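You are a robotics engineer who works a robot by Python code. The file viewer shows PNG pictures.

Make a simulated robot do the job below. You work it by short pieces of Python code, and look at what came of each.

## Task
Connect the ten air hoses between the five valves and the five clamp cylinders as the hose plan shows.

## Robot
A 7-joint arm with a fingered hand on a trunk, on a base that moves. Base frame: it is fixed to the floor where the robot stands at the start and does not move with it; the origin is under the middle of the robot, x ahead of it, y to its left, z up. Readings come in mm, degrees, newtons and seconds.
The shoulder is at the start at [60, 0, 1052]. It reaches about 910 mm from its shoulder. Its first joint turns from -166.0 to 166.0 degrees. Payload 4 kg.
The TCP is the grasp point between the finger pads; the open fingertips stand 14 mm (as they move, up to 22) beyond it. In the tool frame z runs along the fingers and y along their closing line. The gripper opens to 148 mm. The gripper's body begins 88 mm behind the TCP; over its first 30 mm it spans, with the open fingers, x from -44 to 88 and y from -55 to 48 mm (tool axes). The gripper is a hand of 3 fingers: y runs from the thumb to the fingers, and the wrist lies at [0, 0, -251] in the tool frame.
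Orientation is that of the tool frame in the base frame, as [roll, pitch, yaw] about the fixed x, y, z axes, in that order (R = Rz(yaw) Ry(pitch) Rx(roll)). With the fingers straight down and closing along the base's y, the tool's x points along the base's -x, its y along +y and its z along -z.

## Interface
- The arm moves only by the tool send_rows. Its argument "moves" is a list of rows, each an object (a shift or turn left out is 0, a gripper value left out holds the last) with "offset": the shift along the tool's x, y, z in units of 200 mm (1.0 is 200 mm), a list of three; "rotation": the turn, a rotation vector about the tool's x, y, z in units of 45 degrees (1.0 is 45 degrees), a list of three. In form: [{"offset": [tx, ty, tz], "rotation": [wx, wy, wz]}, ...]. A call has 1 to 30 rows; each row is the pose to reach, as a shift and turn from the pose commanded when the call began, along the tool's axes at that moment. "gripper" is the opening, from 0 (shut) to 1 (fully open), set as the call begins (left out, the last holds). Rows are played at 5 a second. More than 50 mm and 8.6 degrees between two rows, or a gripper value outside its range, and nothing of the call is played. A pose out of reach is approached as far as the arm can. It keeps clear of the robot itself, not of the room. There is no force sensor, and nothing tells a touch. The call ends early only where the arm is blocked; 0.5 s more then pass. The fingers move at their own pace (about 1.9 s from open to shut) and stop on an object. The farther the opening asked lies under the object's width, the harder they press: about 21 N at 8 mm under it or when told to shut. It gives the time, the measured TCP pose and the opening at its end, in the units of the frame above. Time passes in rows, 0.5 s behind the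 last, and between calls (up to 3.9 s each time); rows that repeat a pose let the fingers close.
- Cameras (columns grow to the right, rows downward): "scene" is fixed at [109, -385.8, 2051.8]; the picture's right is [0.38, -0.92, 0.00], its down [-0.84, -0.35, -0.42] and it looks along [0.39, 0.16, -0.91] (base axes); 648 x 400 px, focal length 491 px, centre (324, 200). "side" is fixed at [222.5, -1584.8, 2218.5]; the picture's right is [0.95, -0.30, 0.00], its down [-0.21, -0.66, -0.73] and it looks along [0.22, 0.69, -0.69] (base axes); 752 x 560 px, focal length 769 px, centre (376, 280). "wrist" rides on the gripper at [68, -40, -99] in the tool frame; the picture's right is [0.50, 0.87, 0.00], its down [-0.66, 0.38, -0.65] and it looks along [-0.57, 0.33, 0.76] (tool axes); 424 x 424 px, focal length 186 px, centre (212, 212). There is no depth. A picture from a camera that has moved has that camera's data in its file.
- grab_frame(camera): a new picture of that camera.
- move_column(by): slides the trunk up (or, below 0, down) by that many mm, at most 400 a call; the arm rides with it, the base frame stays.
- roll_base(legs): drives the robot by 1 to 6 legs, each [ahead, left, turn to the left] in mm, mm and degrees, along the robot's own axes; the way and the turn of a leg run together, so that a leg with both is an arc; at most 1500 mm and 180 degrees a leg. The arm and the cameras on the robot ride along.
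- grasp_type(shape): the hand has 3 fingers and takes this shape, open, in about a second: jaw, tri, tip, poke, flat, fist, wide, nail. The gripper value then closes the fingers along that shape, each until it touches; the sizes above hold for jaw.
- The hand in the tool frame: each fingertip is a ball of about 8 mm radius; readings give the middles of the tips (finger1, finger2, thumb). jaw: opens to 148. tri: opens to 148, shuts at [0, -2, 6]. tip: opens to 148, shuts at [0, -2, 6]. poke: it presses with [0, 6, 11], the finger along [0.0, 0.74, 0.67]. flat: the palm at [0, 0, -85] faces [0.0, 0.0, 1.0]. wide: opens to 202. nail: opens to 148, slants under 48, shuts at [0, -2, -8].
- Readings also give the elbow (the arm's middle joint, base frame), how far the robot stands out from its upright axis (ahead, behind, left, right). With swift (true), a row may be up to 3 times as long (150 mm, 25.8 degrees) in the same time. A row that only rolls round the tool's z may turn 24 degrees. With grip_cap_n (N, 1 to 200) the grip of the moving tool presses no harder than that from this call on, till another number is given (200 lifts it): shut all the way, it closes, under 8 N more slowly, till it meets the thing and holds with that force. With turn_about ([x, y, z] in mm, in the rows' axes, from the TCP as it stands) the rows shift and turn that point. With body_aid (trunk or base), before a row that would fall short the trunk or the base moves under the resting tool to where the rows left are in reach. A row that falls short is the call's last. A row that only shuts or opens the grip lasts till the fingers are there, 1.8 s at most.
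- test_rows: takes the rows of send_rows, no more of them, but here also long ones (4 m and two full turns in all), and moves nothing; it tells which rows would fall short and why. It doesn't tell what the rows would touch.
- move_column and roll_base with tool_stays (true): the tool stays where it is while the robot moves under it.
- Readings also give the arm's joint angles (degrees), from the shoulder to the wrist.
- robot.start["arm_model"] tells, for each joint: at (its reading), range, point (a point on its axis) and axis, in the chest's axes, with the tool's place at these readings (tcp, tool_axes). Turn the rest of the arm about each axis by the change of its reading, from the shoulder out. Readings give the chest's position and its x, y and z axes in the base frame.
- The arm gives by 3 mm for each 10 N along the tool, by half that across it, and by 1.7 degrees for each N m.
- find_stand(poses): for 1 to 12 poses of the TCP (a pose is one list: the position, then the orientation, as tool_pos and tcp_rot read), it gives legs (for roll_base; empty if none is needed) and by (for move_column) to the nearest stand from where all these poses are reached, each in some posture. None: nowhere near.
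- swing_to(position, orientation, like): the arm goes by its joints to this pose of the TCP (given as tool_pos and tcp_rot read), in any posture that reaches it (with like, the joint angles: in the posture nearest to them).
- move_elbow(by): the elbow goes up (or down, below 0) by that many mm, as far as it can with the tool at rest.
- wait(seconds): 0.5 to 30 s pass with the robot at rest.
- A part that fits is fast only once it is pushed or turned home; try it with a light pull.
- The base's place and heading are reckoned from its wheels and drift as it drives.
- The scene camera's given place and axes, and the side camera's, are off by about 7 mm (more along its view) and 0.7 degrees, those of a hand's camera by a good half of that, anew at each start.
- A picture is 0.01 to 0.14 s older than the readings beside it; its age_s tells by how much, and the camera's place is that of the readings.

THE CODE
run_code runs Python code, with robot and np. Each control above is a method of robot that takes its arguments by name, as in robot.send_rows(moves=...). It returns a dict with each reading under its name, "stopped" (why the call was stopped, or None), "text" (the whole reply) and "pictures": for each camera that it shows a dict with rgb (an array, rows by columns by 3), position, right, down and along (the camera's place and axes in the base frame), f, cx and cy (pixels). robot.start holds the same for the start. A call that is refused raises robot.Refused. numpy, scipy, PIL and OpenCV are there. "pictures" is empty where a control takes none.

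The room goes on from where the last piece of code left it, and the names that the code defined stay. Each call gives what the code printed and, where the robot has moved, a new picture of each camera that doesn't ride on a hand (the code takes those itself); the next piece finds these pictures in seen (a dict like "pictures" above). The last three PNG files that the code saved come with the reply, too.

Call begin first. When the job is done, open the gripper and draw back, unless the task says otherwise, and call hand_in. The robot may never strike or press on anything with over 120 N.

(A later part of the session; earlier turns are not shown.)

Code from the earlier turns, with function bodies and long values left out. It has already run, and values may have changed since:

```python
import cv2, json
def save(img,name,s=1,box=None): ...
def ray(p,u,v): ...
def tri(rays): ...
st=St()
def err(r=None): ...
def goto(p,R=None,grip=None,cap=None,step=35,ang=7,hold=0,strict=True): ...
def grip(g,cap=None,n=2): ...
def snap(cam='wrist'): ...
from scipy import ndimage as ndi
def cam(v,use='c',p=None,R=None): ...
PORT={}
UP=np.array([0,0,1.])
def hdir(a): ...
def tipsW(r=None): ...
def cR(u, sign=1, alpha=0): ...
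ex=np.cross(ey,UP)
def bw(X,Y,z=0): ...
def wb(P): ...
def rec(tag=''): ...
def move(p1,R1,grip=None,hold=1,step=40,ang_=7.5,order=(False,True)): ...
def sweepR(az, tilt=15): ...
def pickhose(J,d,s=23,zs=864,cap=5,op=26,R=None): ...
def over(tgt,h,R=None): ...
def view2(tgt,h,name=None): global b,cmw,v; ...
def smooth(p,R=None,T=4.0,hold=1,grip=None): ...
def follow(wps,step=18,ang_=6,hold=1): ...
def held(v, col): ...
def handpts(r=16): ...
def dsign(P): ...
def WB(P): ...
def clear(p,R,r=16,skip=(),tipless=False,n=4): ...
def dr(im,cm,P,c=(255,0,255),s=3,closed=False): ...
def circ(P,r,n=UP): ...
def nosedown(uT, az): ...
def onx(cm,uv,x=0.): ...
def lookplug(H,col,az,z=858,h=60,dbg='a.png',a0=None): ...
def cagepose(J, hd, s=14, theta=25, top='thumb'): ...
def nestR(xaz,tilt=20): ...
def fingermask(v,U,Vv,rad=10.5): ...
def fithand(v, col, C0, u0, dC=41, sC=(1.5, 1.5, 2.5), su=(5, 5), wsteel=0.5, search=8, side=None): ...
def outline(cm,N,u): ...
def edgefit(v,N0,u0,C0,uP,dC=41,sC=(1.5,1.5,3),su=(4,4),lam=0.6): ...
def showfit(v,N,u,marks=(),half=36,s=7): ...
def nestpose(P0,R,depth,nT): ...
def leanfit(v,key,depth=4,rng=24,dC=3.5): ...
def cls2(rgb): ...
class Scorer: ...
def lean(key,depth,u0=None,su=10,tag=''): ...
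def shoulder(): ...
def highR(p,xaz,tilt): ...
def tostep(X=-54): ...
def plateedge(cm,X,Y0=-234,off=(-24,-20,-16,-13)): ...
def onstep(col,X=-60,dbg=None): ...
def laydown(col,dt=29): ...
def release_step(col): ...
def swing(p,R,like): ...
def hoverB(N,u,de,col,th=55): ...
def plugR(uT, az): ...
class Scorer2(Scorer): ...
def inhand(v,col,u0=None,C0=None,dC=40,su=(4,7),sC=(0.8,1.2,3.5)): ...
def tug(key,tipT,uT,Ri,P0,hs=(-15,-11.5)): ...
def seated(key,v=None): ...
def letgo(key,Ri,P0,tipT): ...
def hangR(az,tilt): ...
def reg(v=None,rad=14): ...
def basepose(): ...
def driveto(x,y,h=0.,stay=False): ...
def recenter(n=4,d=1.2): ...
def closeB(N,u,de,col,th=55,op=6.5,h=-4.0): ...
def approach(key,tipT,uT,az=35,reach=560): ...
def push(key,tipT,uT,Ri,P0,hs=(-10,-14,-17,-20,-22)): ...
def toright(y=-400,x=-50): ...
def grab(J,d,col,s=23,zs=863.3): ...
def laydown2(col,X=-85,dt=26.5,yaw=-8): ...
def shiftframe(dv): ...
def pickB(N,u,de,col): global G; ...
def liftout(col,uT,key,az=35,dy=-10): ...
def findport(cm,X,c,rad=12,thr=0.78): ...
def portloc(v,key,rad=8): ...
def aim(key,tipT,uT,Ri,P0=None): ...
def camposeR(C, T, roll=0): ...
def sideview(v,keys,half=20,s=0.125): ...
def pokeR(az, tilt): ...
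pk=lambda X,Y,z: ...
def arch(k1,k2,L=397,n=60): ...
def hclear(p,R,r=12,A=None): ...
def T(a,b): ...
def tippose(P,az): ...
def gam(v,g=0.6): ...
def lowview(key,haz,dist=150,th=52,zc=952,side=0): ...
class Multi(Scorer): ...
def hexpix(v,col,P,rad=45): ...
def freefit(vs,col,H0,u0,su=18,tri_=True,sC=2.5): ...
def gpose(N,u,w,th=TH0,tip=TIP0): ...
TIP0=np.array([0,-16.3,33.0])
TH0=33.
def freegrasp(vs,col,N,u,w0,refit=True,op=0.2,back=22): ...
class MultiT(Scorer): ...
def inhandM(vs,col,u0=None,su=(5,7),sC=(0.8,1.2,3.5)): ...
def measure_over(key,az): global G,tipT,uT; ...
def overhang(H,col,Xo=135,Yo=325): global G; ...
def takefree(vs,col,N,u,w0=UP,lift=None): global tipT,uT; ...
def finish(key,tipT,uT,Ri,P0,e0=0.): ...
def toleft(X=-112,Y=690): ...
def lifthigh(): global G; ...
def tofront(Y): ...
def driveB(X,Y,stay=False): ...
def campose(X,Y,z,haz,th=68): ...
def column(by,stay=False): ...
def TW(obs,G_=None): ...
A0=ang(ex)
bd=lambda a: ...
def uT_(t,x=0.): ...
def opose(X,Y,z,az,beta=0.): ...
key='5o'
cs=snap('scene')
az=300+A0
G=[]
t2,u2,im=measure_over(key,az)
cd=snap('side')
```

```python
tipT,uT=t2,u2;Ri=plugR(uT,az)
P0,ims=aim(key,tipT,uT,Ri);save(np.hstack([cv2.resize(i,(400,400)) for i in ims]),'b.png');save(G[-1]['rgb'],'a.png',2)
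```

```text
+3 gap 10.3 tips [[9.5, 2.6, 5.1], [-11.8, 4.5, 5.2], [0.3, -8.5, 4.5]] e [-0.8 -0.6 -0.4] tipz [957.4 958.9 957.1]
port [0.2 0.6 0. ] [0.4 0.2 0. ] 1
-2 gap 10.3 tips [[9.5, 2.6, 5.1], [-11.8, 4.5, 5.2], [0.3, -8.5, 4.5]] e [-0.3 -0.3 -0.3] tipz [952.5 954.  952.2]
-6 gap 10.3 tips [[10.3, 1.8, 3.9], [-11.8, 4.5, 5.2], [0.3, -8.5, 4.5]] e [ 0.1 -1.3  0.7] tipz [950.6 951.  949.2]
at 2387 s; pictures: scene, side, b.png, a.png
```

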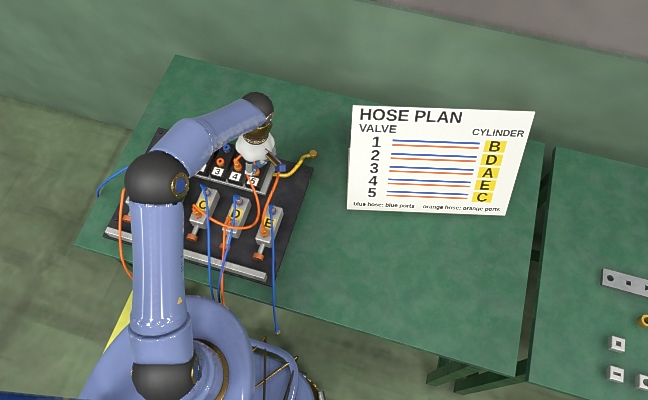

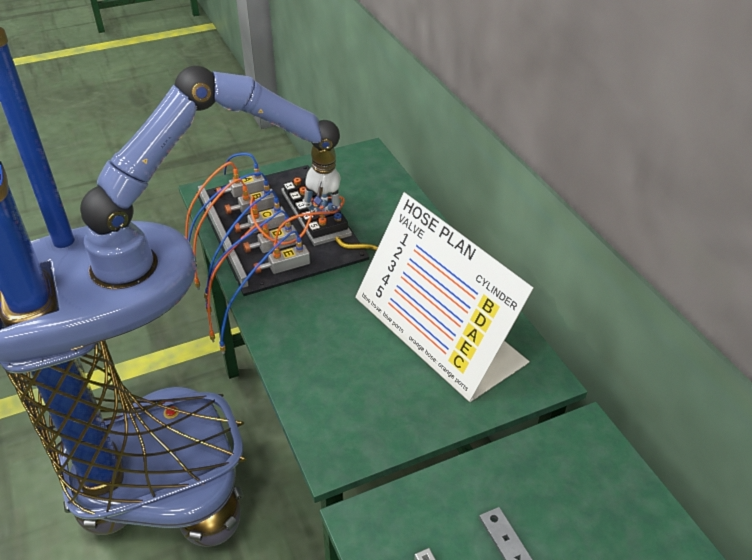

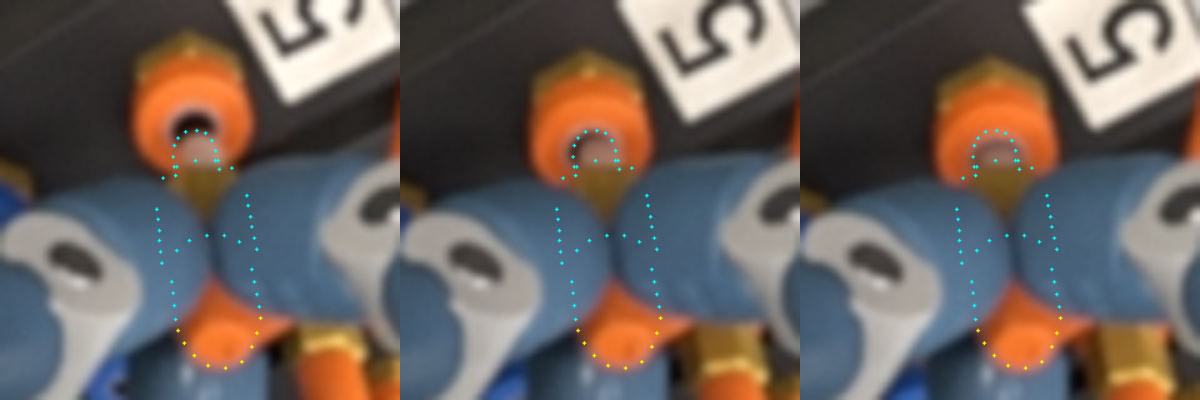

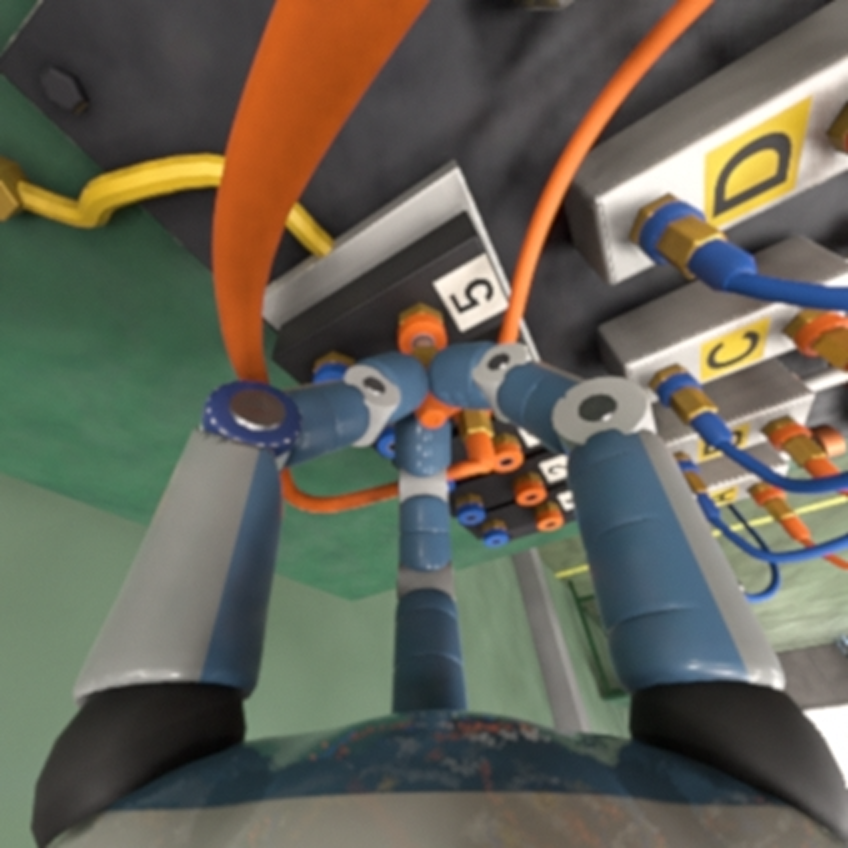

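```python
ims,D=push(key,tipT,uT,Ri,P0,hs=(-10,-14,-18,-22,-25,-28,-30))
save(np.hstack([cv2.resize(i,(200,200)) for i in ims]),'a.png');print(G[-1]['tips'])
```

```text
high force
cmd,lag,depth [(-10, np.float64(2.7), np.float64(7.3)), (-14, np.float64(3.9), np.float64(10.1)), (-18, np.float64(4.7), np.float64(13.3)), (-22, np.float64(5.1), np.float64(16.9)), (-25, np.float64(7.1), np.float64(17.9)), (-28, np.float64(8.9), np.float64(19.1))] gap 11.0
[[  8.9   3.7   4.4]
 [-11.8   4.5   5.2]
 [ -0.4  -6.1   3.4]]
at 2392 s; pictures: scene, side, a.png
```

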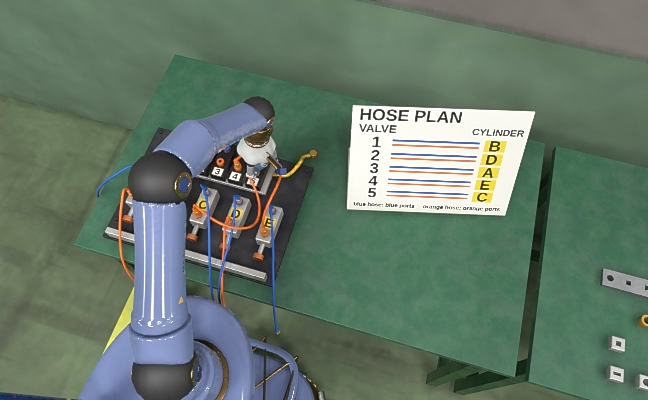

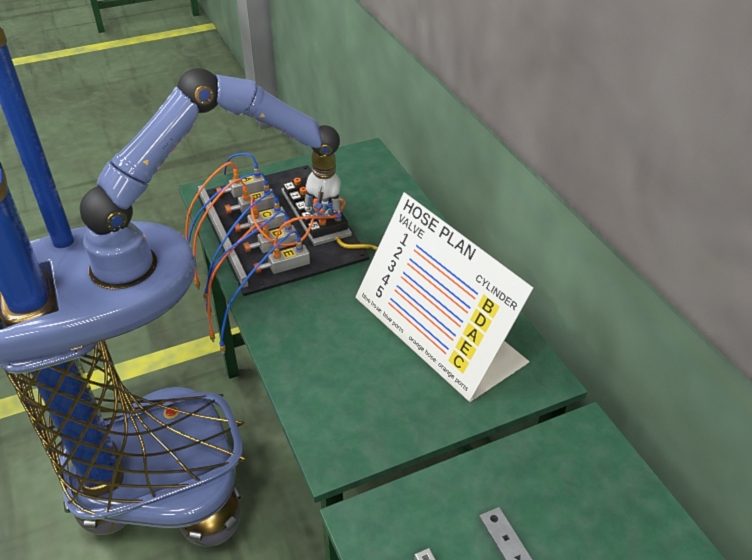

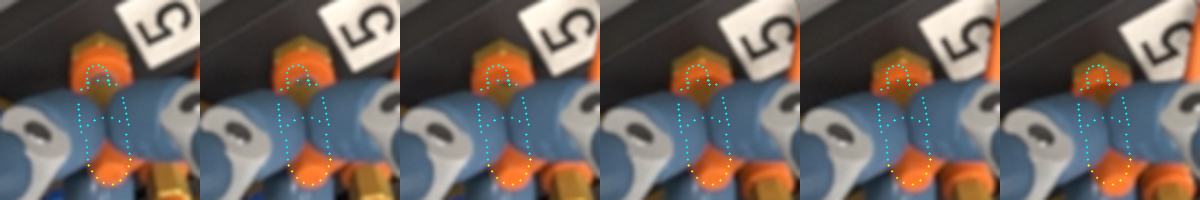

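```python
ims2=tug(key,tipT,uT,Ri,P0,hs=(-20,-16.5,-14))
e=err()[0][2]
if e<-1.5:
    im=letgo(key,Ri,P0-UP*2.5,tipT);goto(st.p+UP*70,st.R,step=12,hold=2);save(im,'a.png',2)
cd=snap('side');save(cd['rgb'],'c.png',5,box=(190,130,390,310))
```

```text
-20 gap 10.9 tips [[8.9, 3.7, 4.4], [-11.8, 4.5, 5.2], [-0.2, -8.0, 3.3]] e [ 0.1 -0.9  1.3] tipz [937.  937.6 937.1]
-16.5 gap 10.4 tips [[10.0, 2.9, 3.8], [-13.5, 4.7, 5.2], [-0.3, -8.3, 3.6]] e [ 0.6 -0.1 -1.8] tipz [937.8 938.1 937.1]
-14 gap 9.3 tips [[10.2, 3.3, 5.3], [-12.8, 4.8, 5.4], [-0.1, -9.1, 4.0]] e [-0.4  1.8 -2.8] tipz [937.9 939.4 938.1]
seated depth 13.6 score 30 0
at 2404 s; pictures: scene, side, a.png, c.png
```

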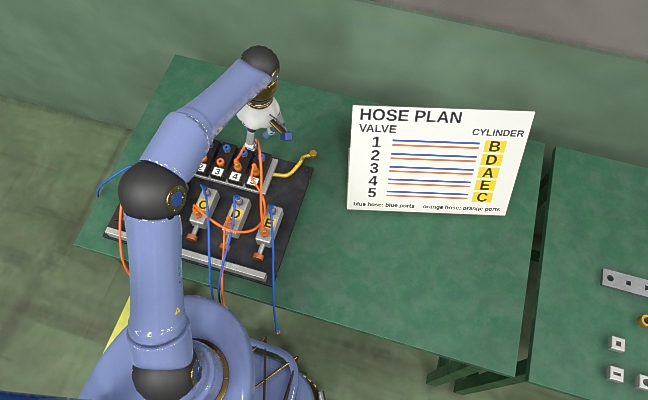

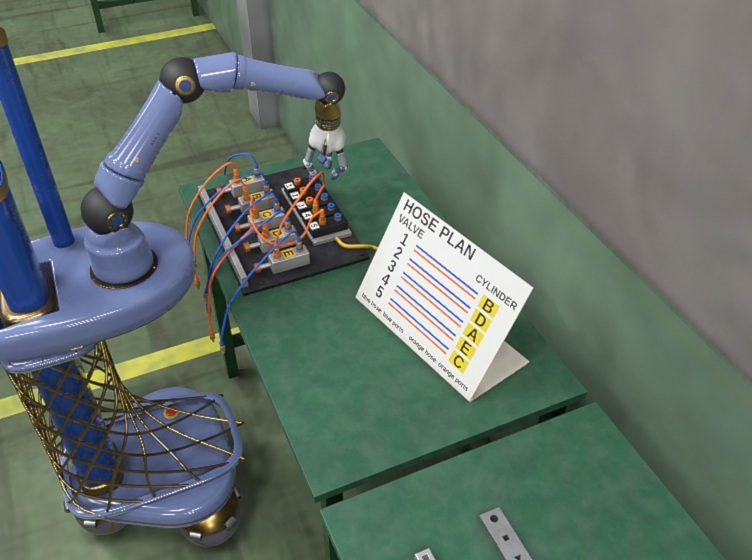

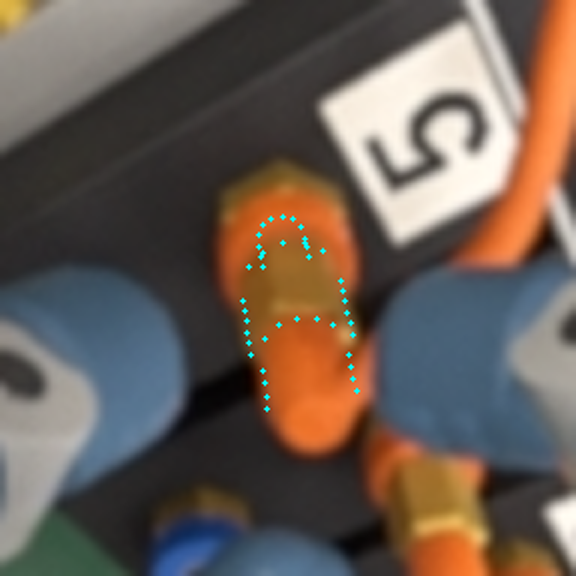

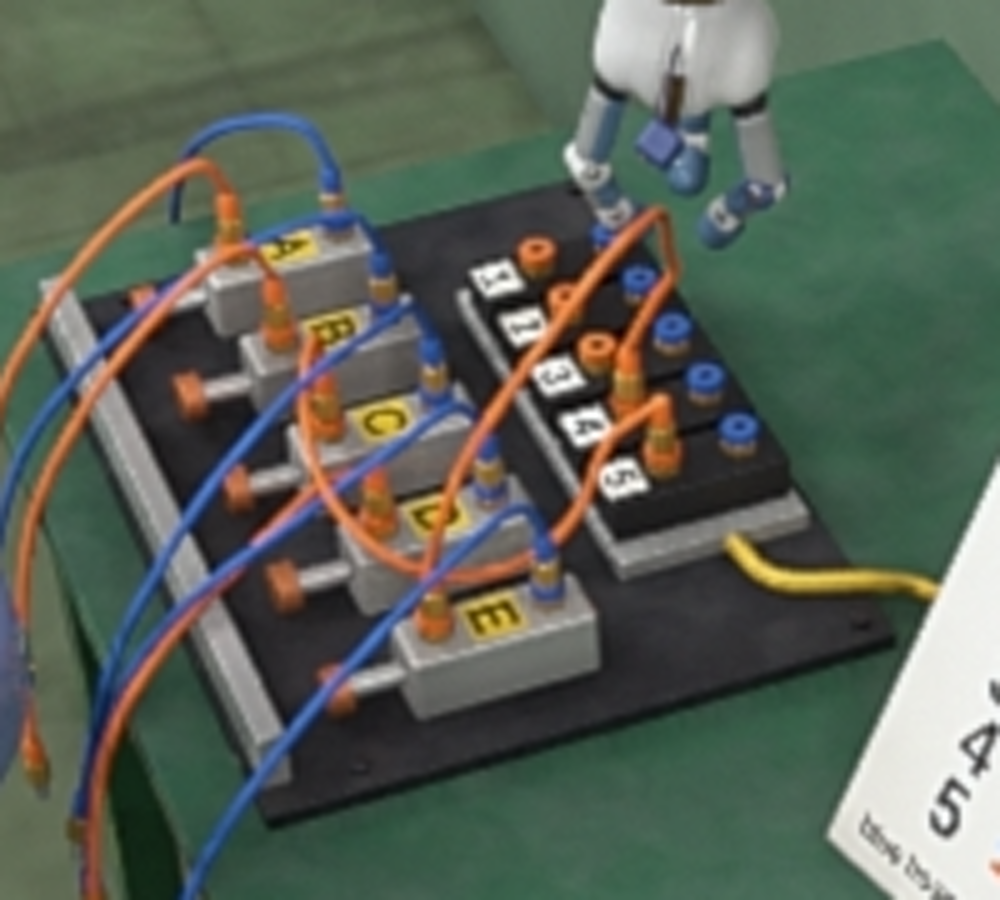

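```python
v=snap();save(v['rgb'],'a.png',2);cs=snap('scene');save(cs['rgb'],'b.png',6,box=(190,90,330,260));print(wb(st.p),WB(tipsW()))
```

```text
[   7.3 -125.6 1092. ] [[ -14.2 -123.3 1085. ]
 [  17.2 -105.8 1086.6]
 [  17.3 -140.6 1081.6]]
at 2404 s; pictures: a.png, b.png
```

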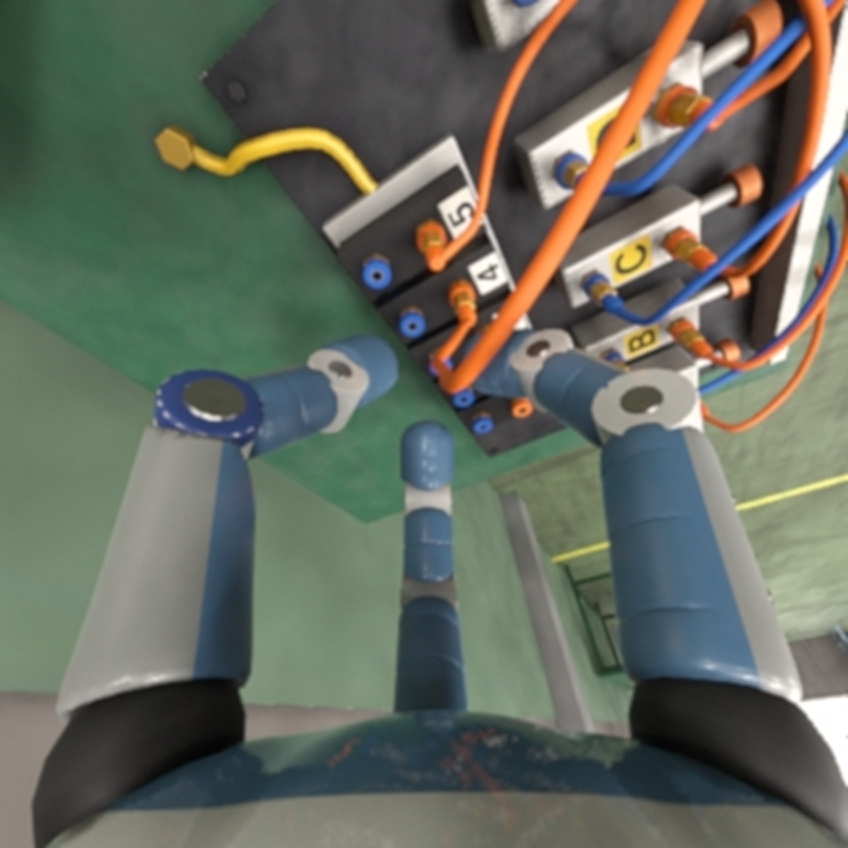

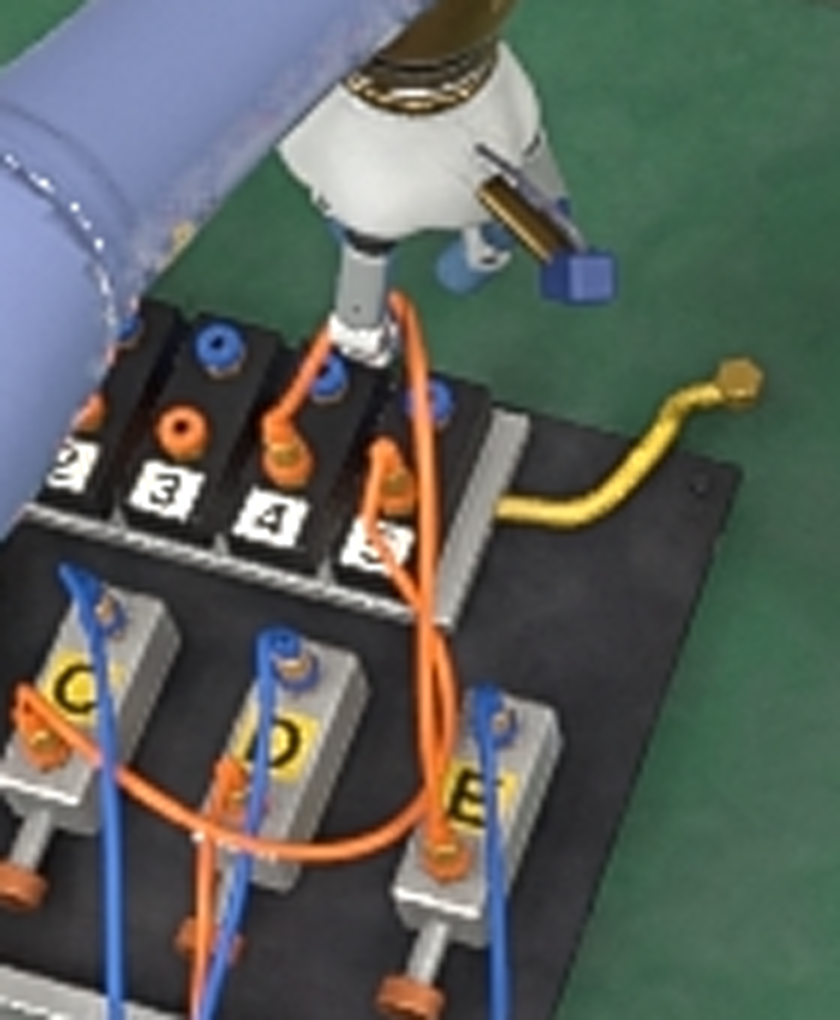

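```python
G=[];goto(st.p-UP*20-ex*10,st.R,step=6,hold=0);grip(0.55,n=6);rec('open')
goto(st.p-ex*15,st.R,step=6,hold=2);rec('x')
save(np.hstack([g['rgb'] for g in G]),'a.png',1.6);cd=snap('side');save(cd['rgb'],'c.png',5,box=(190,130,390,310))
```

```text
open gap 81.1 tips [[43.8, 24.9, 6.0], [-42.1, 24.1, 6.5], [-0.2, -47.7, 6.0]] e [-0.2  0.1  0. ] tipz [1066.8 1071.3 1059.6]
x gap 81.1 tips [[43.8, 24.9, 6.0], [-42.1, 24.1, 6.5], [-0.2, -47.7, 6.0]] e [ 2.5 -0.2  0.1] tipz [1066.9 1071.4 1059.8]
at 2409 s; pictures: scene, side, a.png, c.png
```

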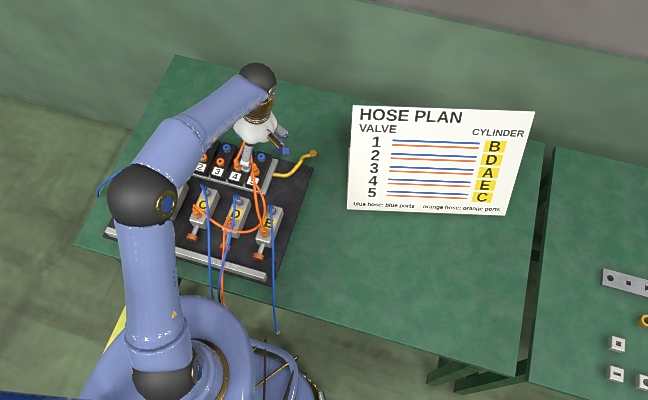

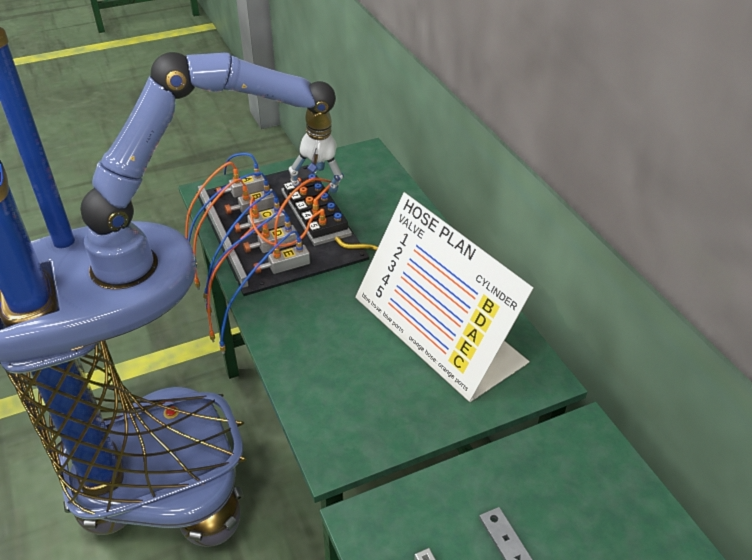

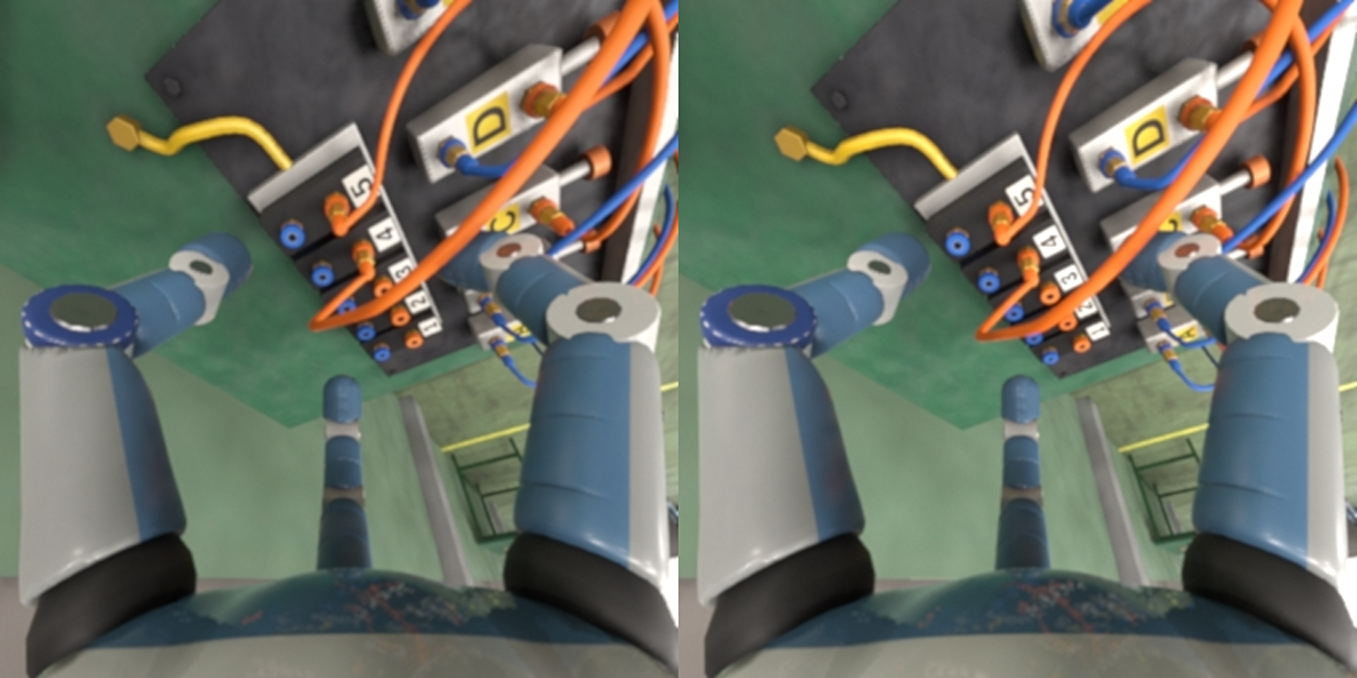

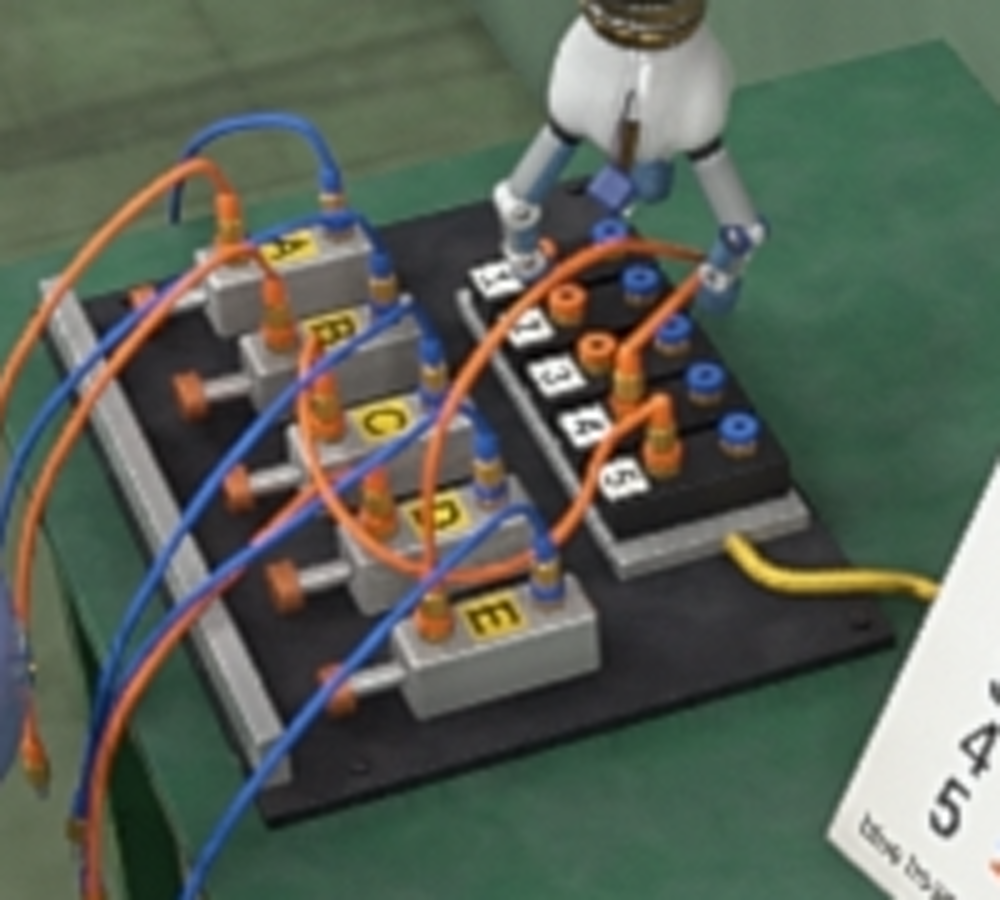

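```python
goto(st.p+UP*110-ex*60,st.R,step=12,hold=0)
move(bw(-200,-330,1200),cR(hdir(110),1),grip=0.17,hold=2,order=(False,));print(st.last['joint angles'])
cd=snap('side');save(cd['rgb'],'b.png',6,box=(200,140,380,300));cs=snap('scene');save(cs['rgb'],'a.png',6,box=(150,110,330,290));save(snap()['rgb'],'c.png',2)
```

```text
[-14.4, 3.5, -43.3, 100.5, 2.6, 77.0, -44.0]
at 2415 s; pictures: scene, side, b.png, a.png, c.png
```

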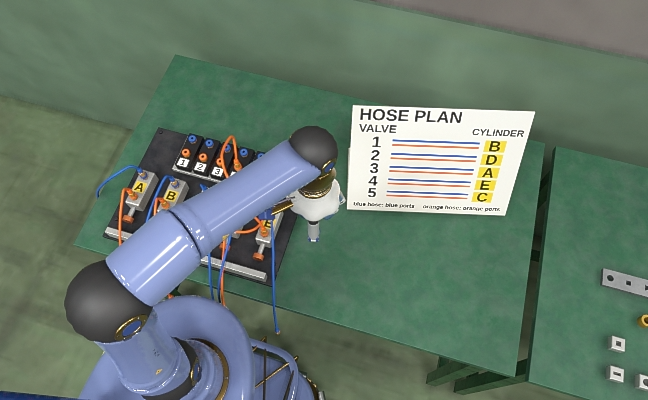

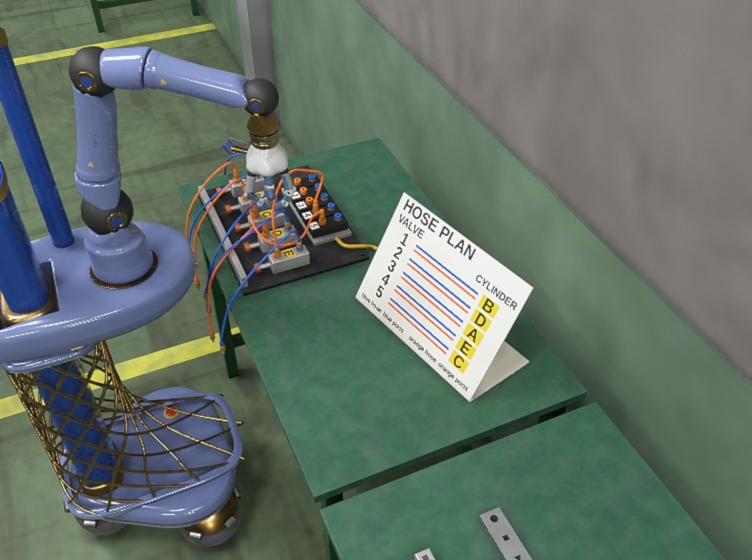

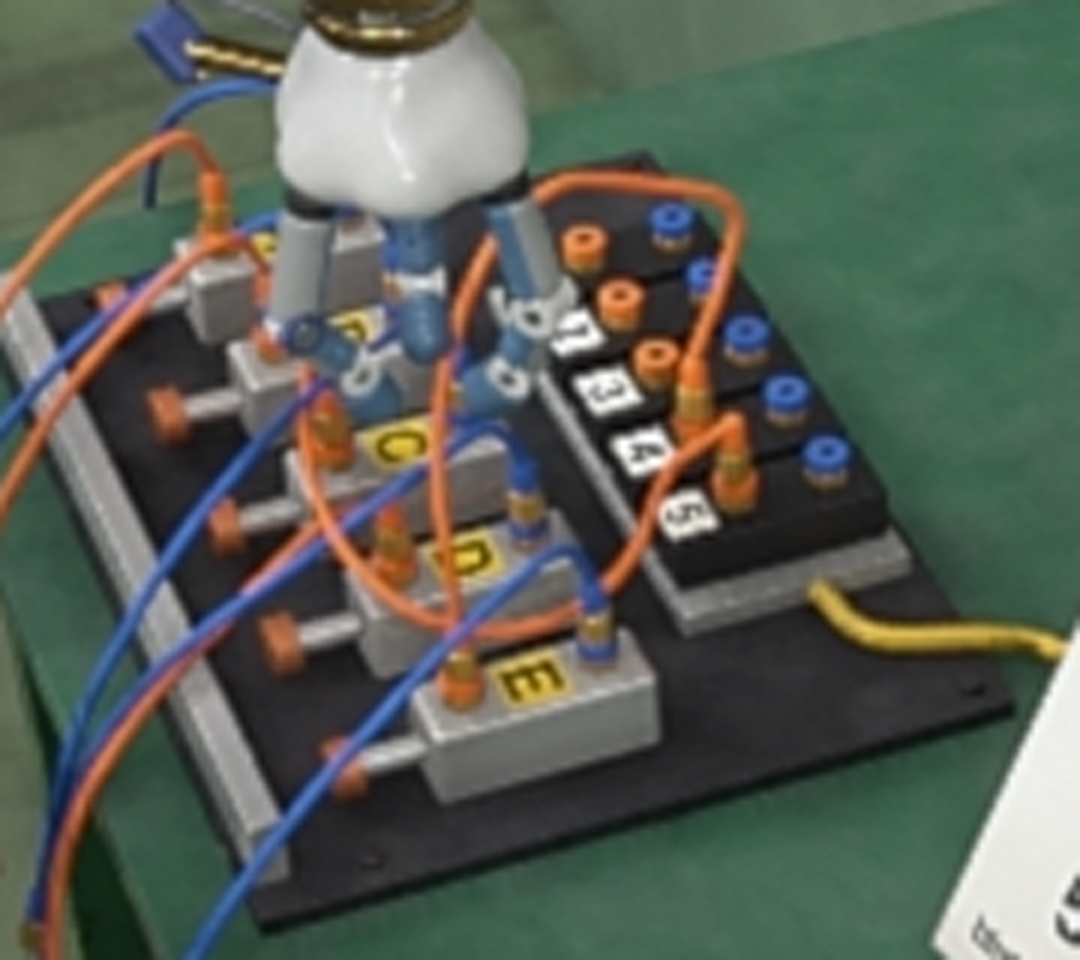

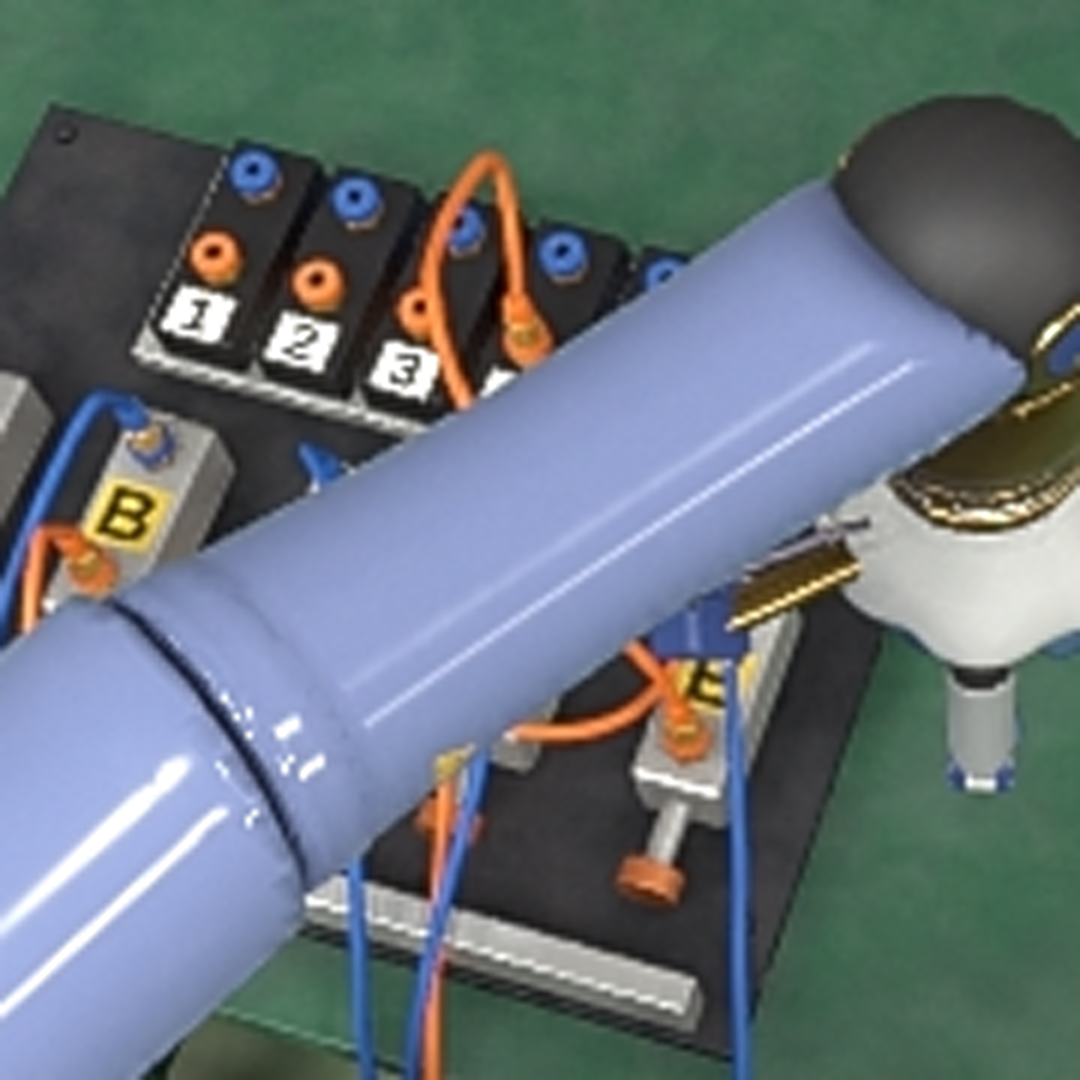

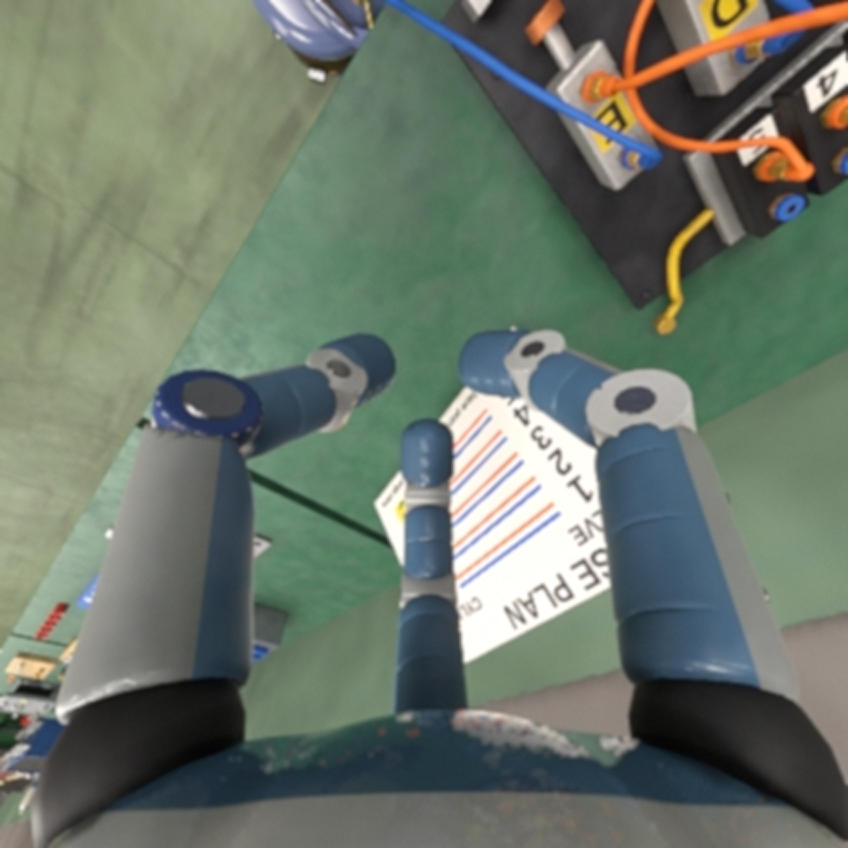

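```python
def tohang(Y,z=690):
    b,h=basepose();move(b+hdir(h)*520+UP*1200,hangR(h+150,15),grip=0.2,hold=0,order=(False,))
    driveB(-1010,Y)
    move(bw(-470,Y-20,z+300),hangR(A0+165,33),hold=0,order=(False,));column(-300);recenter()
def hangviews(Y,z,azs=(190,160,140)):
    global G
    G=[]
    for (X,dY,dz),a in zip(((-440,-70,20),(-420,-30,25),(-425,20,30)),azs):
        goto(bw(X,Y+dY,z+dz),hangR(A0+a,35),step=20,hold=2);rec('v')
    im=np.hstack([g['rgb'] for g in G]).copy();save(im,'a.png',1.15)
def allhex(v):
    K=cls2(v['rgb']);m=ndi.binary_opening(K['g']>0.5,iterations=2);lab,n=ndi.label(m);o=[]
    for i in range(1,n+1):
        mm=lab==i;a=mm.sum()
        if a<30 or a>3000: continue
        ring=ndi.binary_dilation(mm,iterations=5)&~mm;co=(K['o'][ring]>0.5).sum();cb=(K['b'][ring]>0.5).sum()
        if max(co,cb)<8: continue
        yy,xx=np.nonzero(mm);o.append((np.array([xx.mean(),yy.mean()]),'o' if co>cb else 'b',int(a)))
    return o
def hangmap(vs):
    Hs=[allhex(v) for v in vs];C=[]
    for i in range(len(vs)):
        for j in range(i+1,len(vs)):
            for a in Hs[i]:
                for b in Hs[j]:
                    if a[1]!=b[1]: continue
                    x,r=tri([ray(cam(vs[i]),*a[0]),ray(cam(vs[j]),*b[0])]);Q=wb(x)
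                    if max(r)<2.5 and 560<Q[2]<800 and (-400<Q[0]<-315 or Q[1]>305): C.append((a[1],Q.round(0).tolist(),r[0],(i,j)))
    for c in sorted(C,key=lambda c:c[1][1]): print(c)
tohang(150);hangviews(165,640);hangmap(G)
```

```text
base [-428.0, 116.9, 6.5]
column [-289.0, 301.0] [-32.0, 21.6, -30.8, 130.3, -13.0, -0.4, 33.2] [-471.6  128.5  692.7]
recenter [ 1.  -0.3 -0.7] [-0.08, 0.16, 0.0]
v gap 29.1 tips [[19.8, 11.1, 5.8], [-19.7, 10.7, 6.0], [0.1, -23.2, 6.2]] e [-0.9 -0.4 -0. ] tipz [661.5 661.3 641.6]
v gap 29.1 tips [[19.8, 11.1, 5.8], [-19.7, 10.7, 6.0], [0.1, -23.2, 6.2]] e [-1.5  0.9  0.3] tipz [667.  666.5 646.9]
v gap 29.1 tips [[19.8, 11.1, 5.8], [-19.7, 10.7, 6.0], [0.1, -23.2, 6.2]] e [-0.1  2.5  0.9] tipz [672.6 672.1 652.5]
('o', [-348.0, -116.0, 624.0], 0.3, (0, 2))
('o', [-333.0, -113.0, 712.0], 0.1, (1, 2))
('o', [-335.0, -106.0, 713.0], 0.6, (0, 2))
('o', [-337.0, -103.0, 713.0], 0.7, (0, 1))
('o', [-335.0, 68.0, 663.0], 0.6, (0, 1))
('o', [-339.0, 69.0, 664.0], 0.6, (0, 2))
('o', [-342.0, 76.0, 665.0], 0.0, (1, 2))
('o', [-337.0, 161.0, 661.0], 0.7, (0, 1))
('o', [-337.0, 161.0, 661.0], 0.8, (0, 2))
('o', [-337.0, 161.0, 661.0], 0.1, (1, 2))
at 2433 s; pictures: scene, side, a.png
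```

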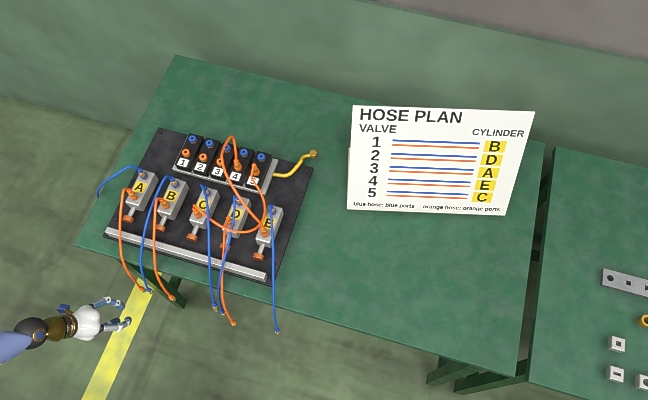

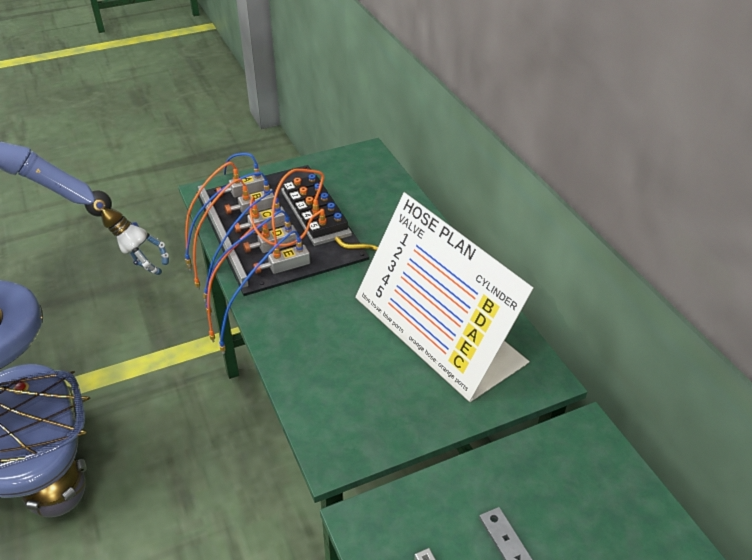

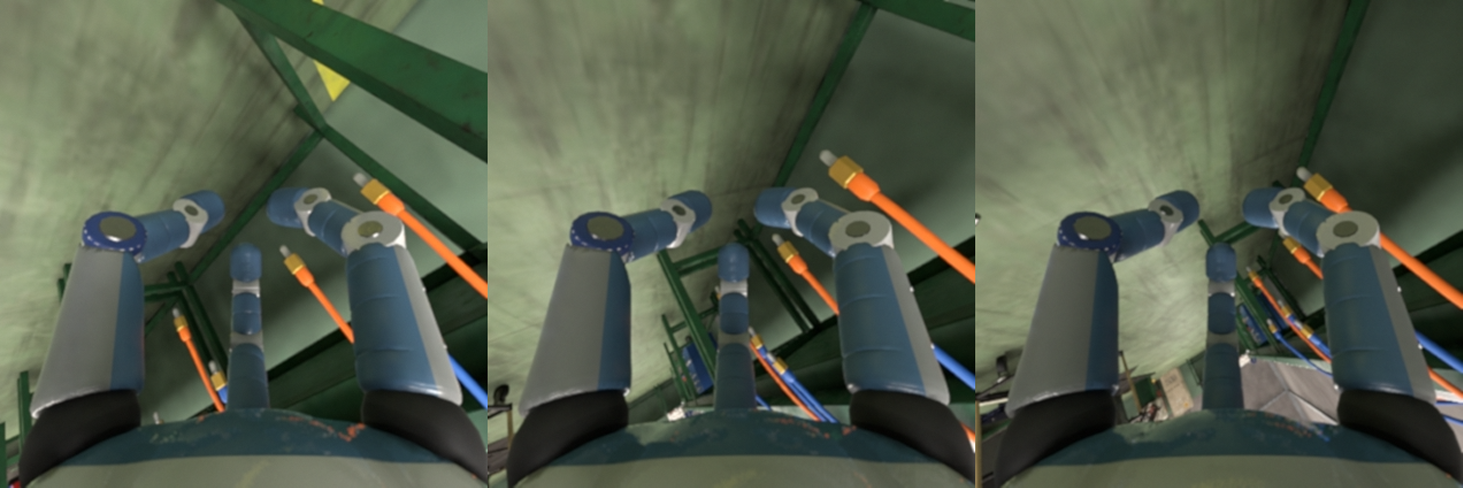

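```python
def hangalign(vs,col,H,az,deep=1.5):
    global TIP0
    N,u,im=freefit(vs,col,H,-UP,su=10,tri_=False,sC=3);save(im,'b.png')
    w0=bd(az);T0=TIP0.copy();TIP0=T0-deep*uT_(TH0)
    try:
        pg,Rg,w=gpose(N,u,w0,TH0,TIP0)
        goto(pg+w*60-ex*20-UP*8,Rg,grip=0.2,step=15,hold=0)
        u0=freegrasp(vs,col,N,u,w0)
    finally: TIP0=T0
    save(np.hstack([g['rgb'] for g in G[-2:]]),'a.png',1.6);return N,u
vs=G[:3];N,u=hangalign(vs,'o',bw(-337,161,661),138)
```

```text
free tip [-337.4  161.6  640.1] az -151.6 dip 89.0 x [-0.1  0.7  2.1  0.9 -0.5] score 150
[-340.   164.7  675.2] [('bench', -11.0), ('plate', 65.7)]
near gap 29.1 tips [[19.8, 11.1, 5.8], [-19.7, 10.7, 6.0], [0.1, -23.2, 6.2]] e [-0.7 -0.3 -0.7] tipz [675.5 675.8 656.9]
free tip [-337.5  161.6  640.2] az -167.9 dip 88.0 x [ 0.4 -0.   0.1  1.1  0.1] score 190
at gap 29.1 tips [[19.8, 11.1, 5.8], [-19.7, 10.7, 6.0], [0.1, -23.2, 6.2]] e [-0.3 -0.3  0. ] tipz [675.8 676.5 657.9]
at [  1.4 -14.3  32.1] [0.05, -0.52, 0.85] [0.3 0.6 0.1 2.8 1.6] 73
at 2437 s; pictures: scene, side, b.png, c.png, a.png
```

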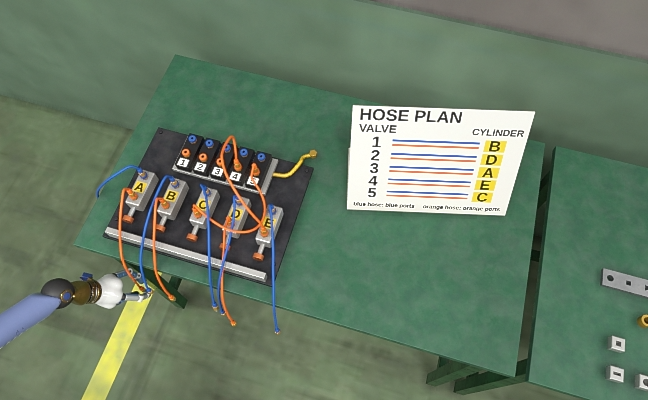

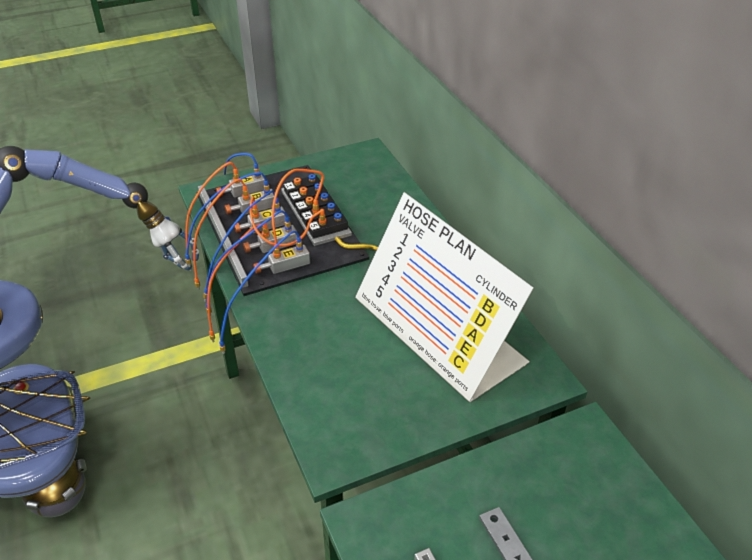

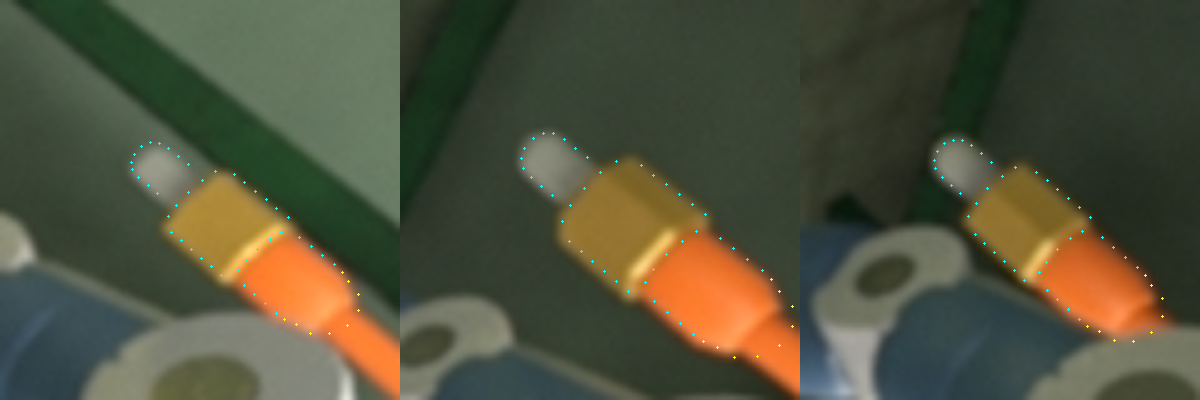

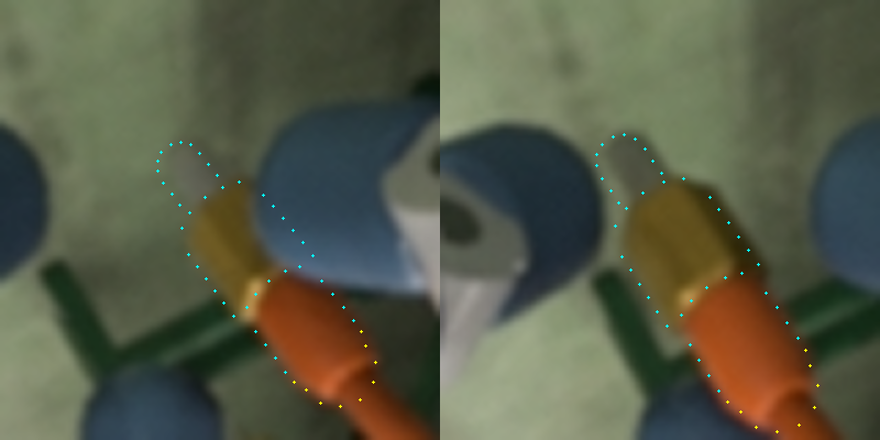

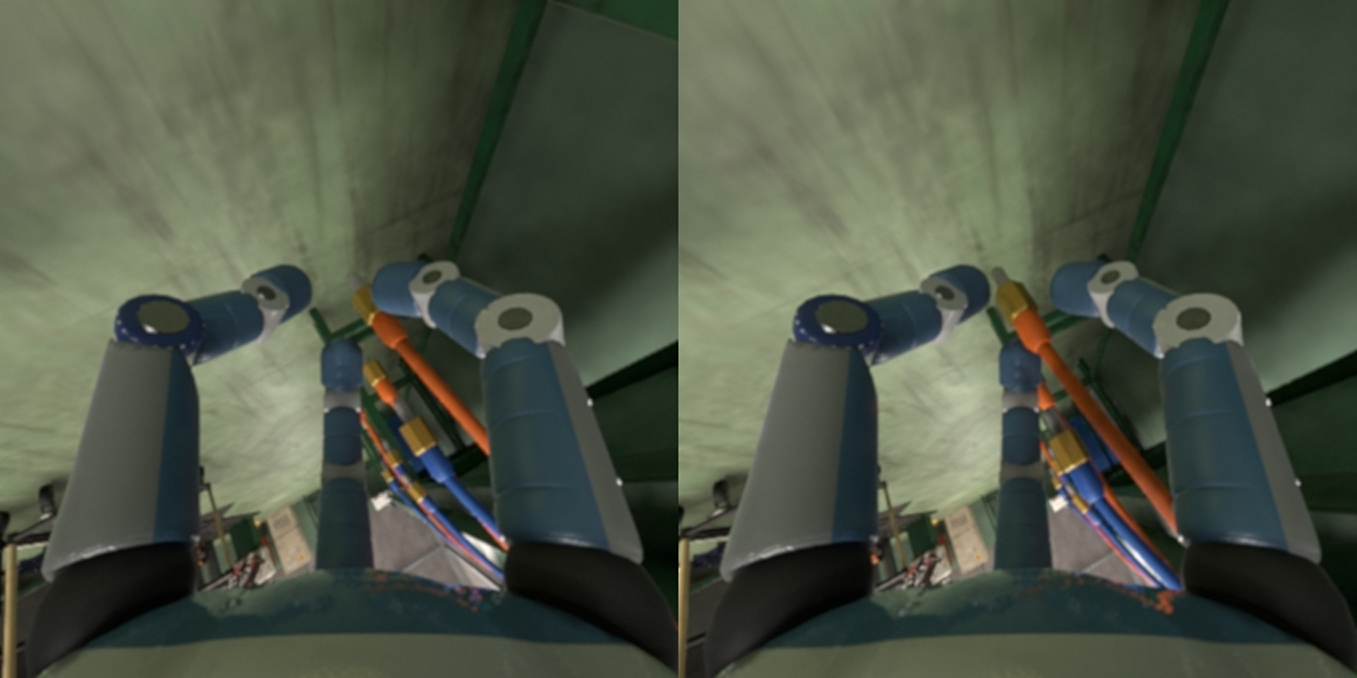

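```python
def closeout(col,adir=165):
    global tipT,uT,G
    grip(6.5/148,cap=21,n=6);G=[];rec('shut');Rg=st.R.copy()
    follow([(st.p+bd(adir)*35+UP*15,Rg),(st.p+bd(adir+5)*65+UP*75,Rg)],step=7,hold=2);rec('out')
    tipT,uT,im=inhandM([gam(g,0.8) for g in G],col,u0=uT_(24));save(im,'b.png');save(np.hstack([g['rgb'] for g in G]),'a.png',1.6)
closeout('o')
```

```text
shut gap 14.9 tips [[10.0, 5.1, 4.1], [-10.3, 5.4, 4.4], [0.2, -11.9, 3.5]] e [-0.4 -0.4  0. ] tipz [674.3 674.8 666.2]
out gap 14.9 tips [[9.7, 6.2, 5.1], [-9.0, 6.0, 3.9], [0.2, -11.9, 3.5]] e [-1.2  0.5 -1.4] tipz [747.7 749.1 739.8]
inhand tip [  0.1 -11.6  34. ] u [0.03, -0.39, 0.92] x [-1.4 -2.1 -3.5  1.7  0.8] score 39
at 2443 s; pictures: scene, side, b.png, a.png
```

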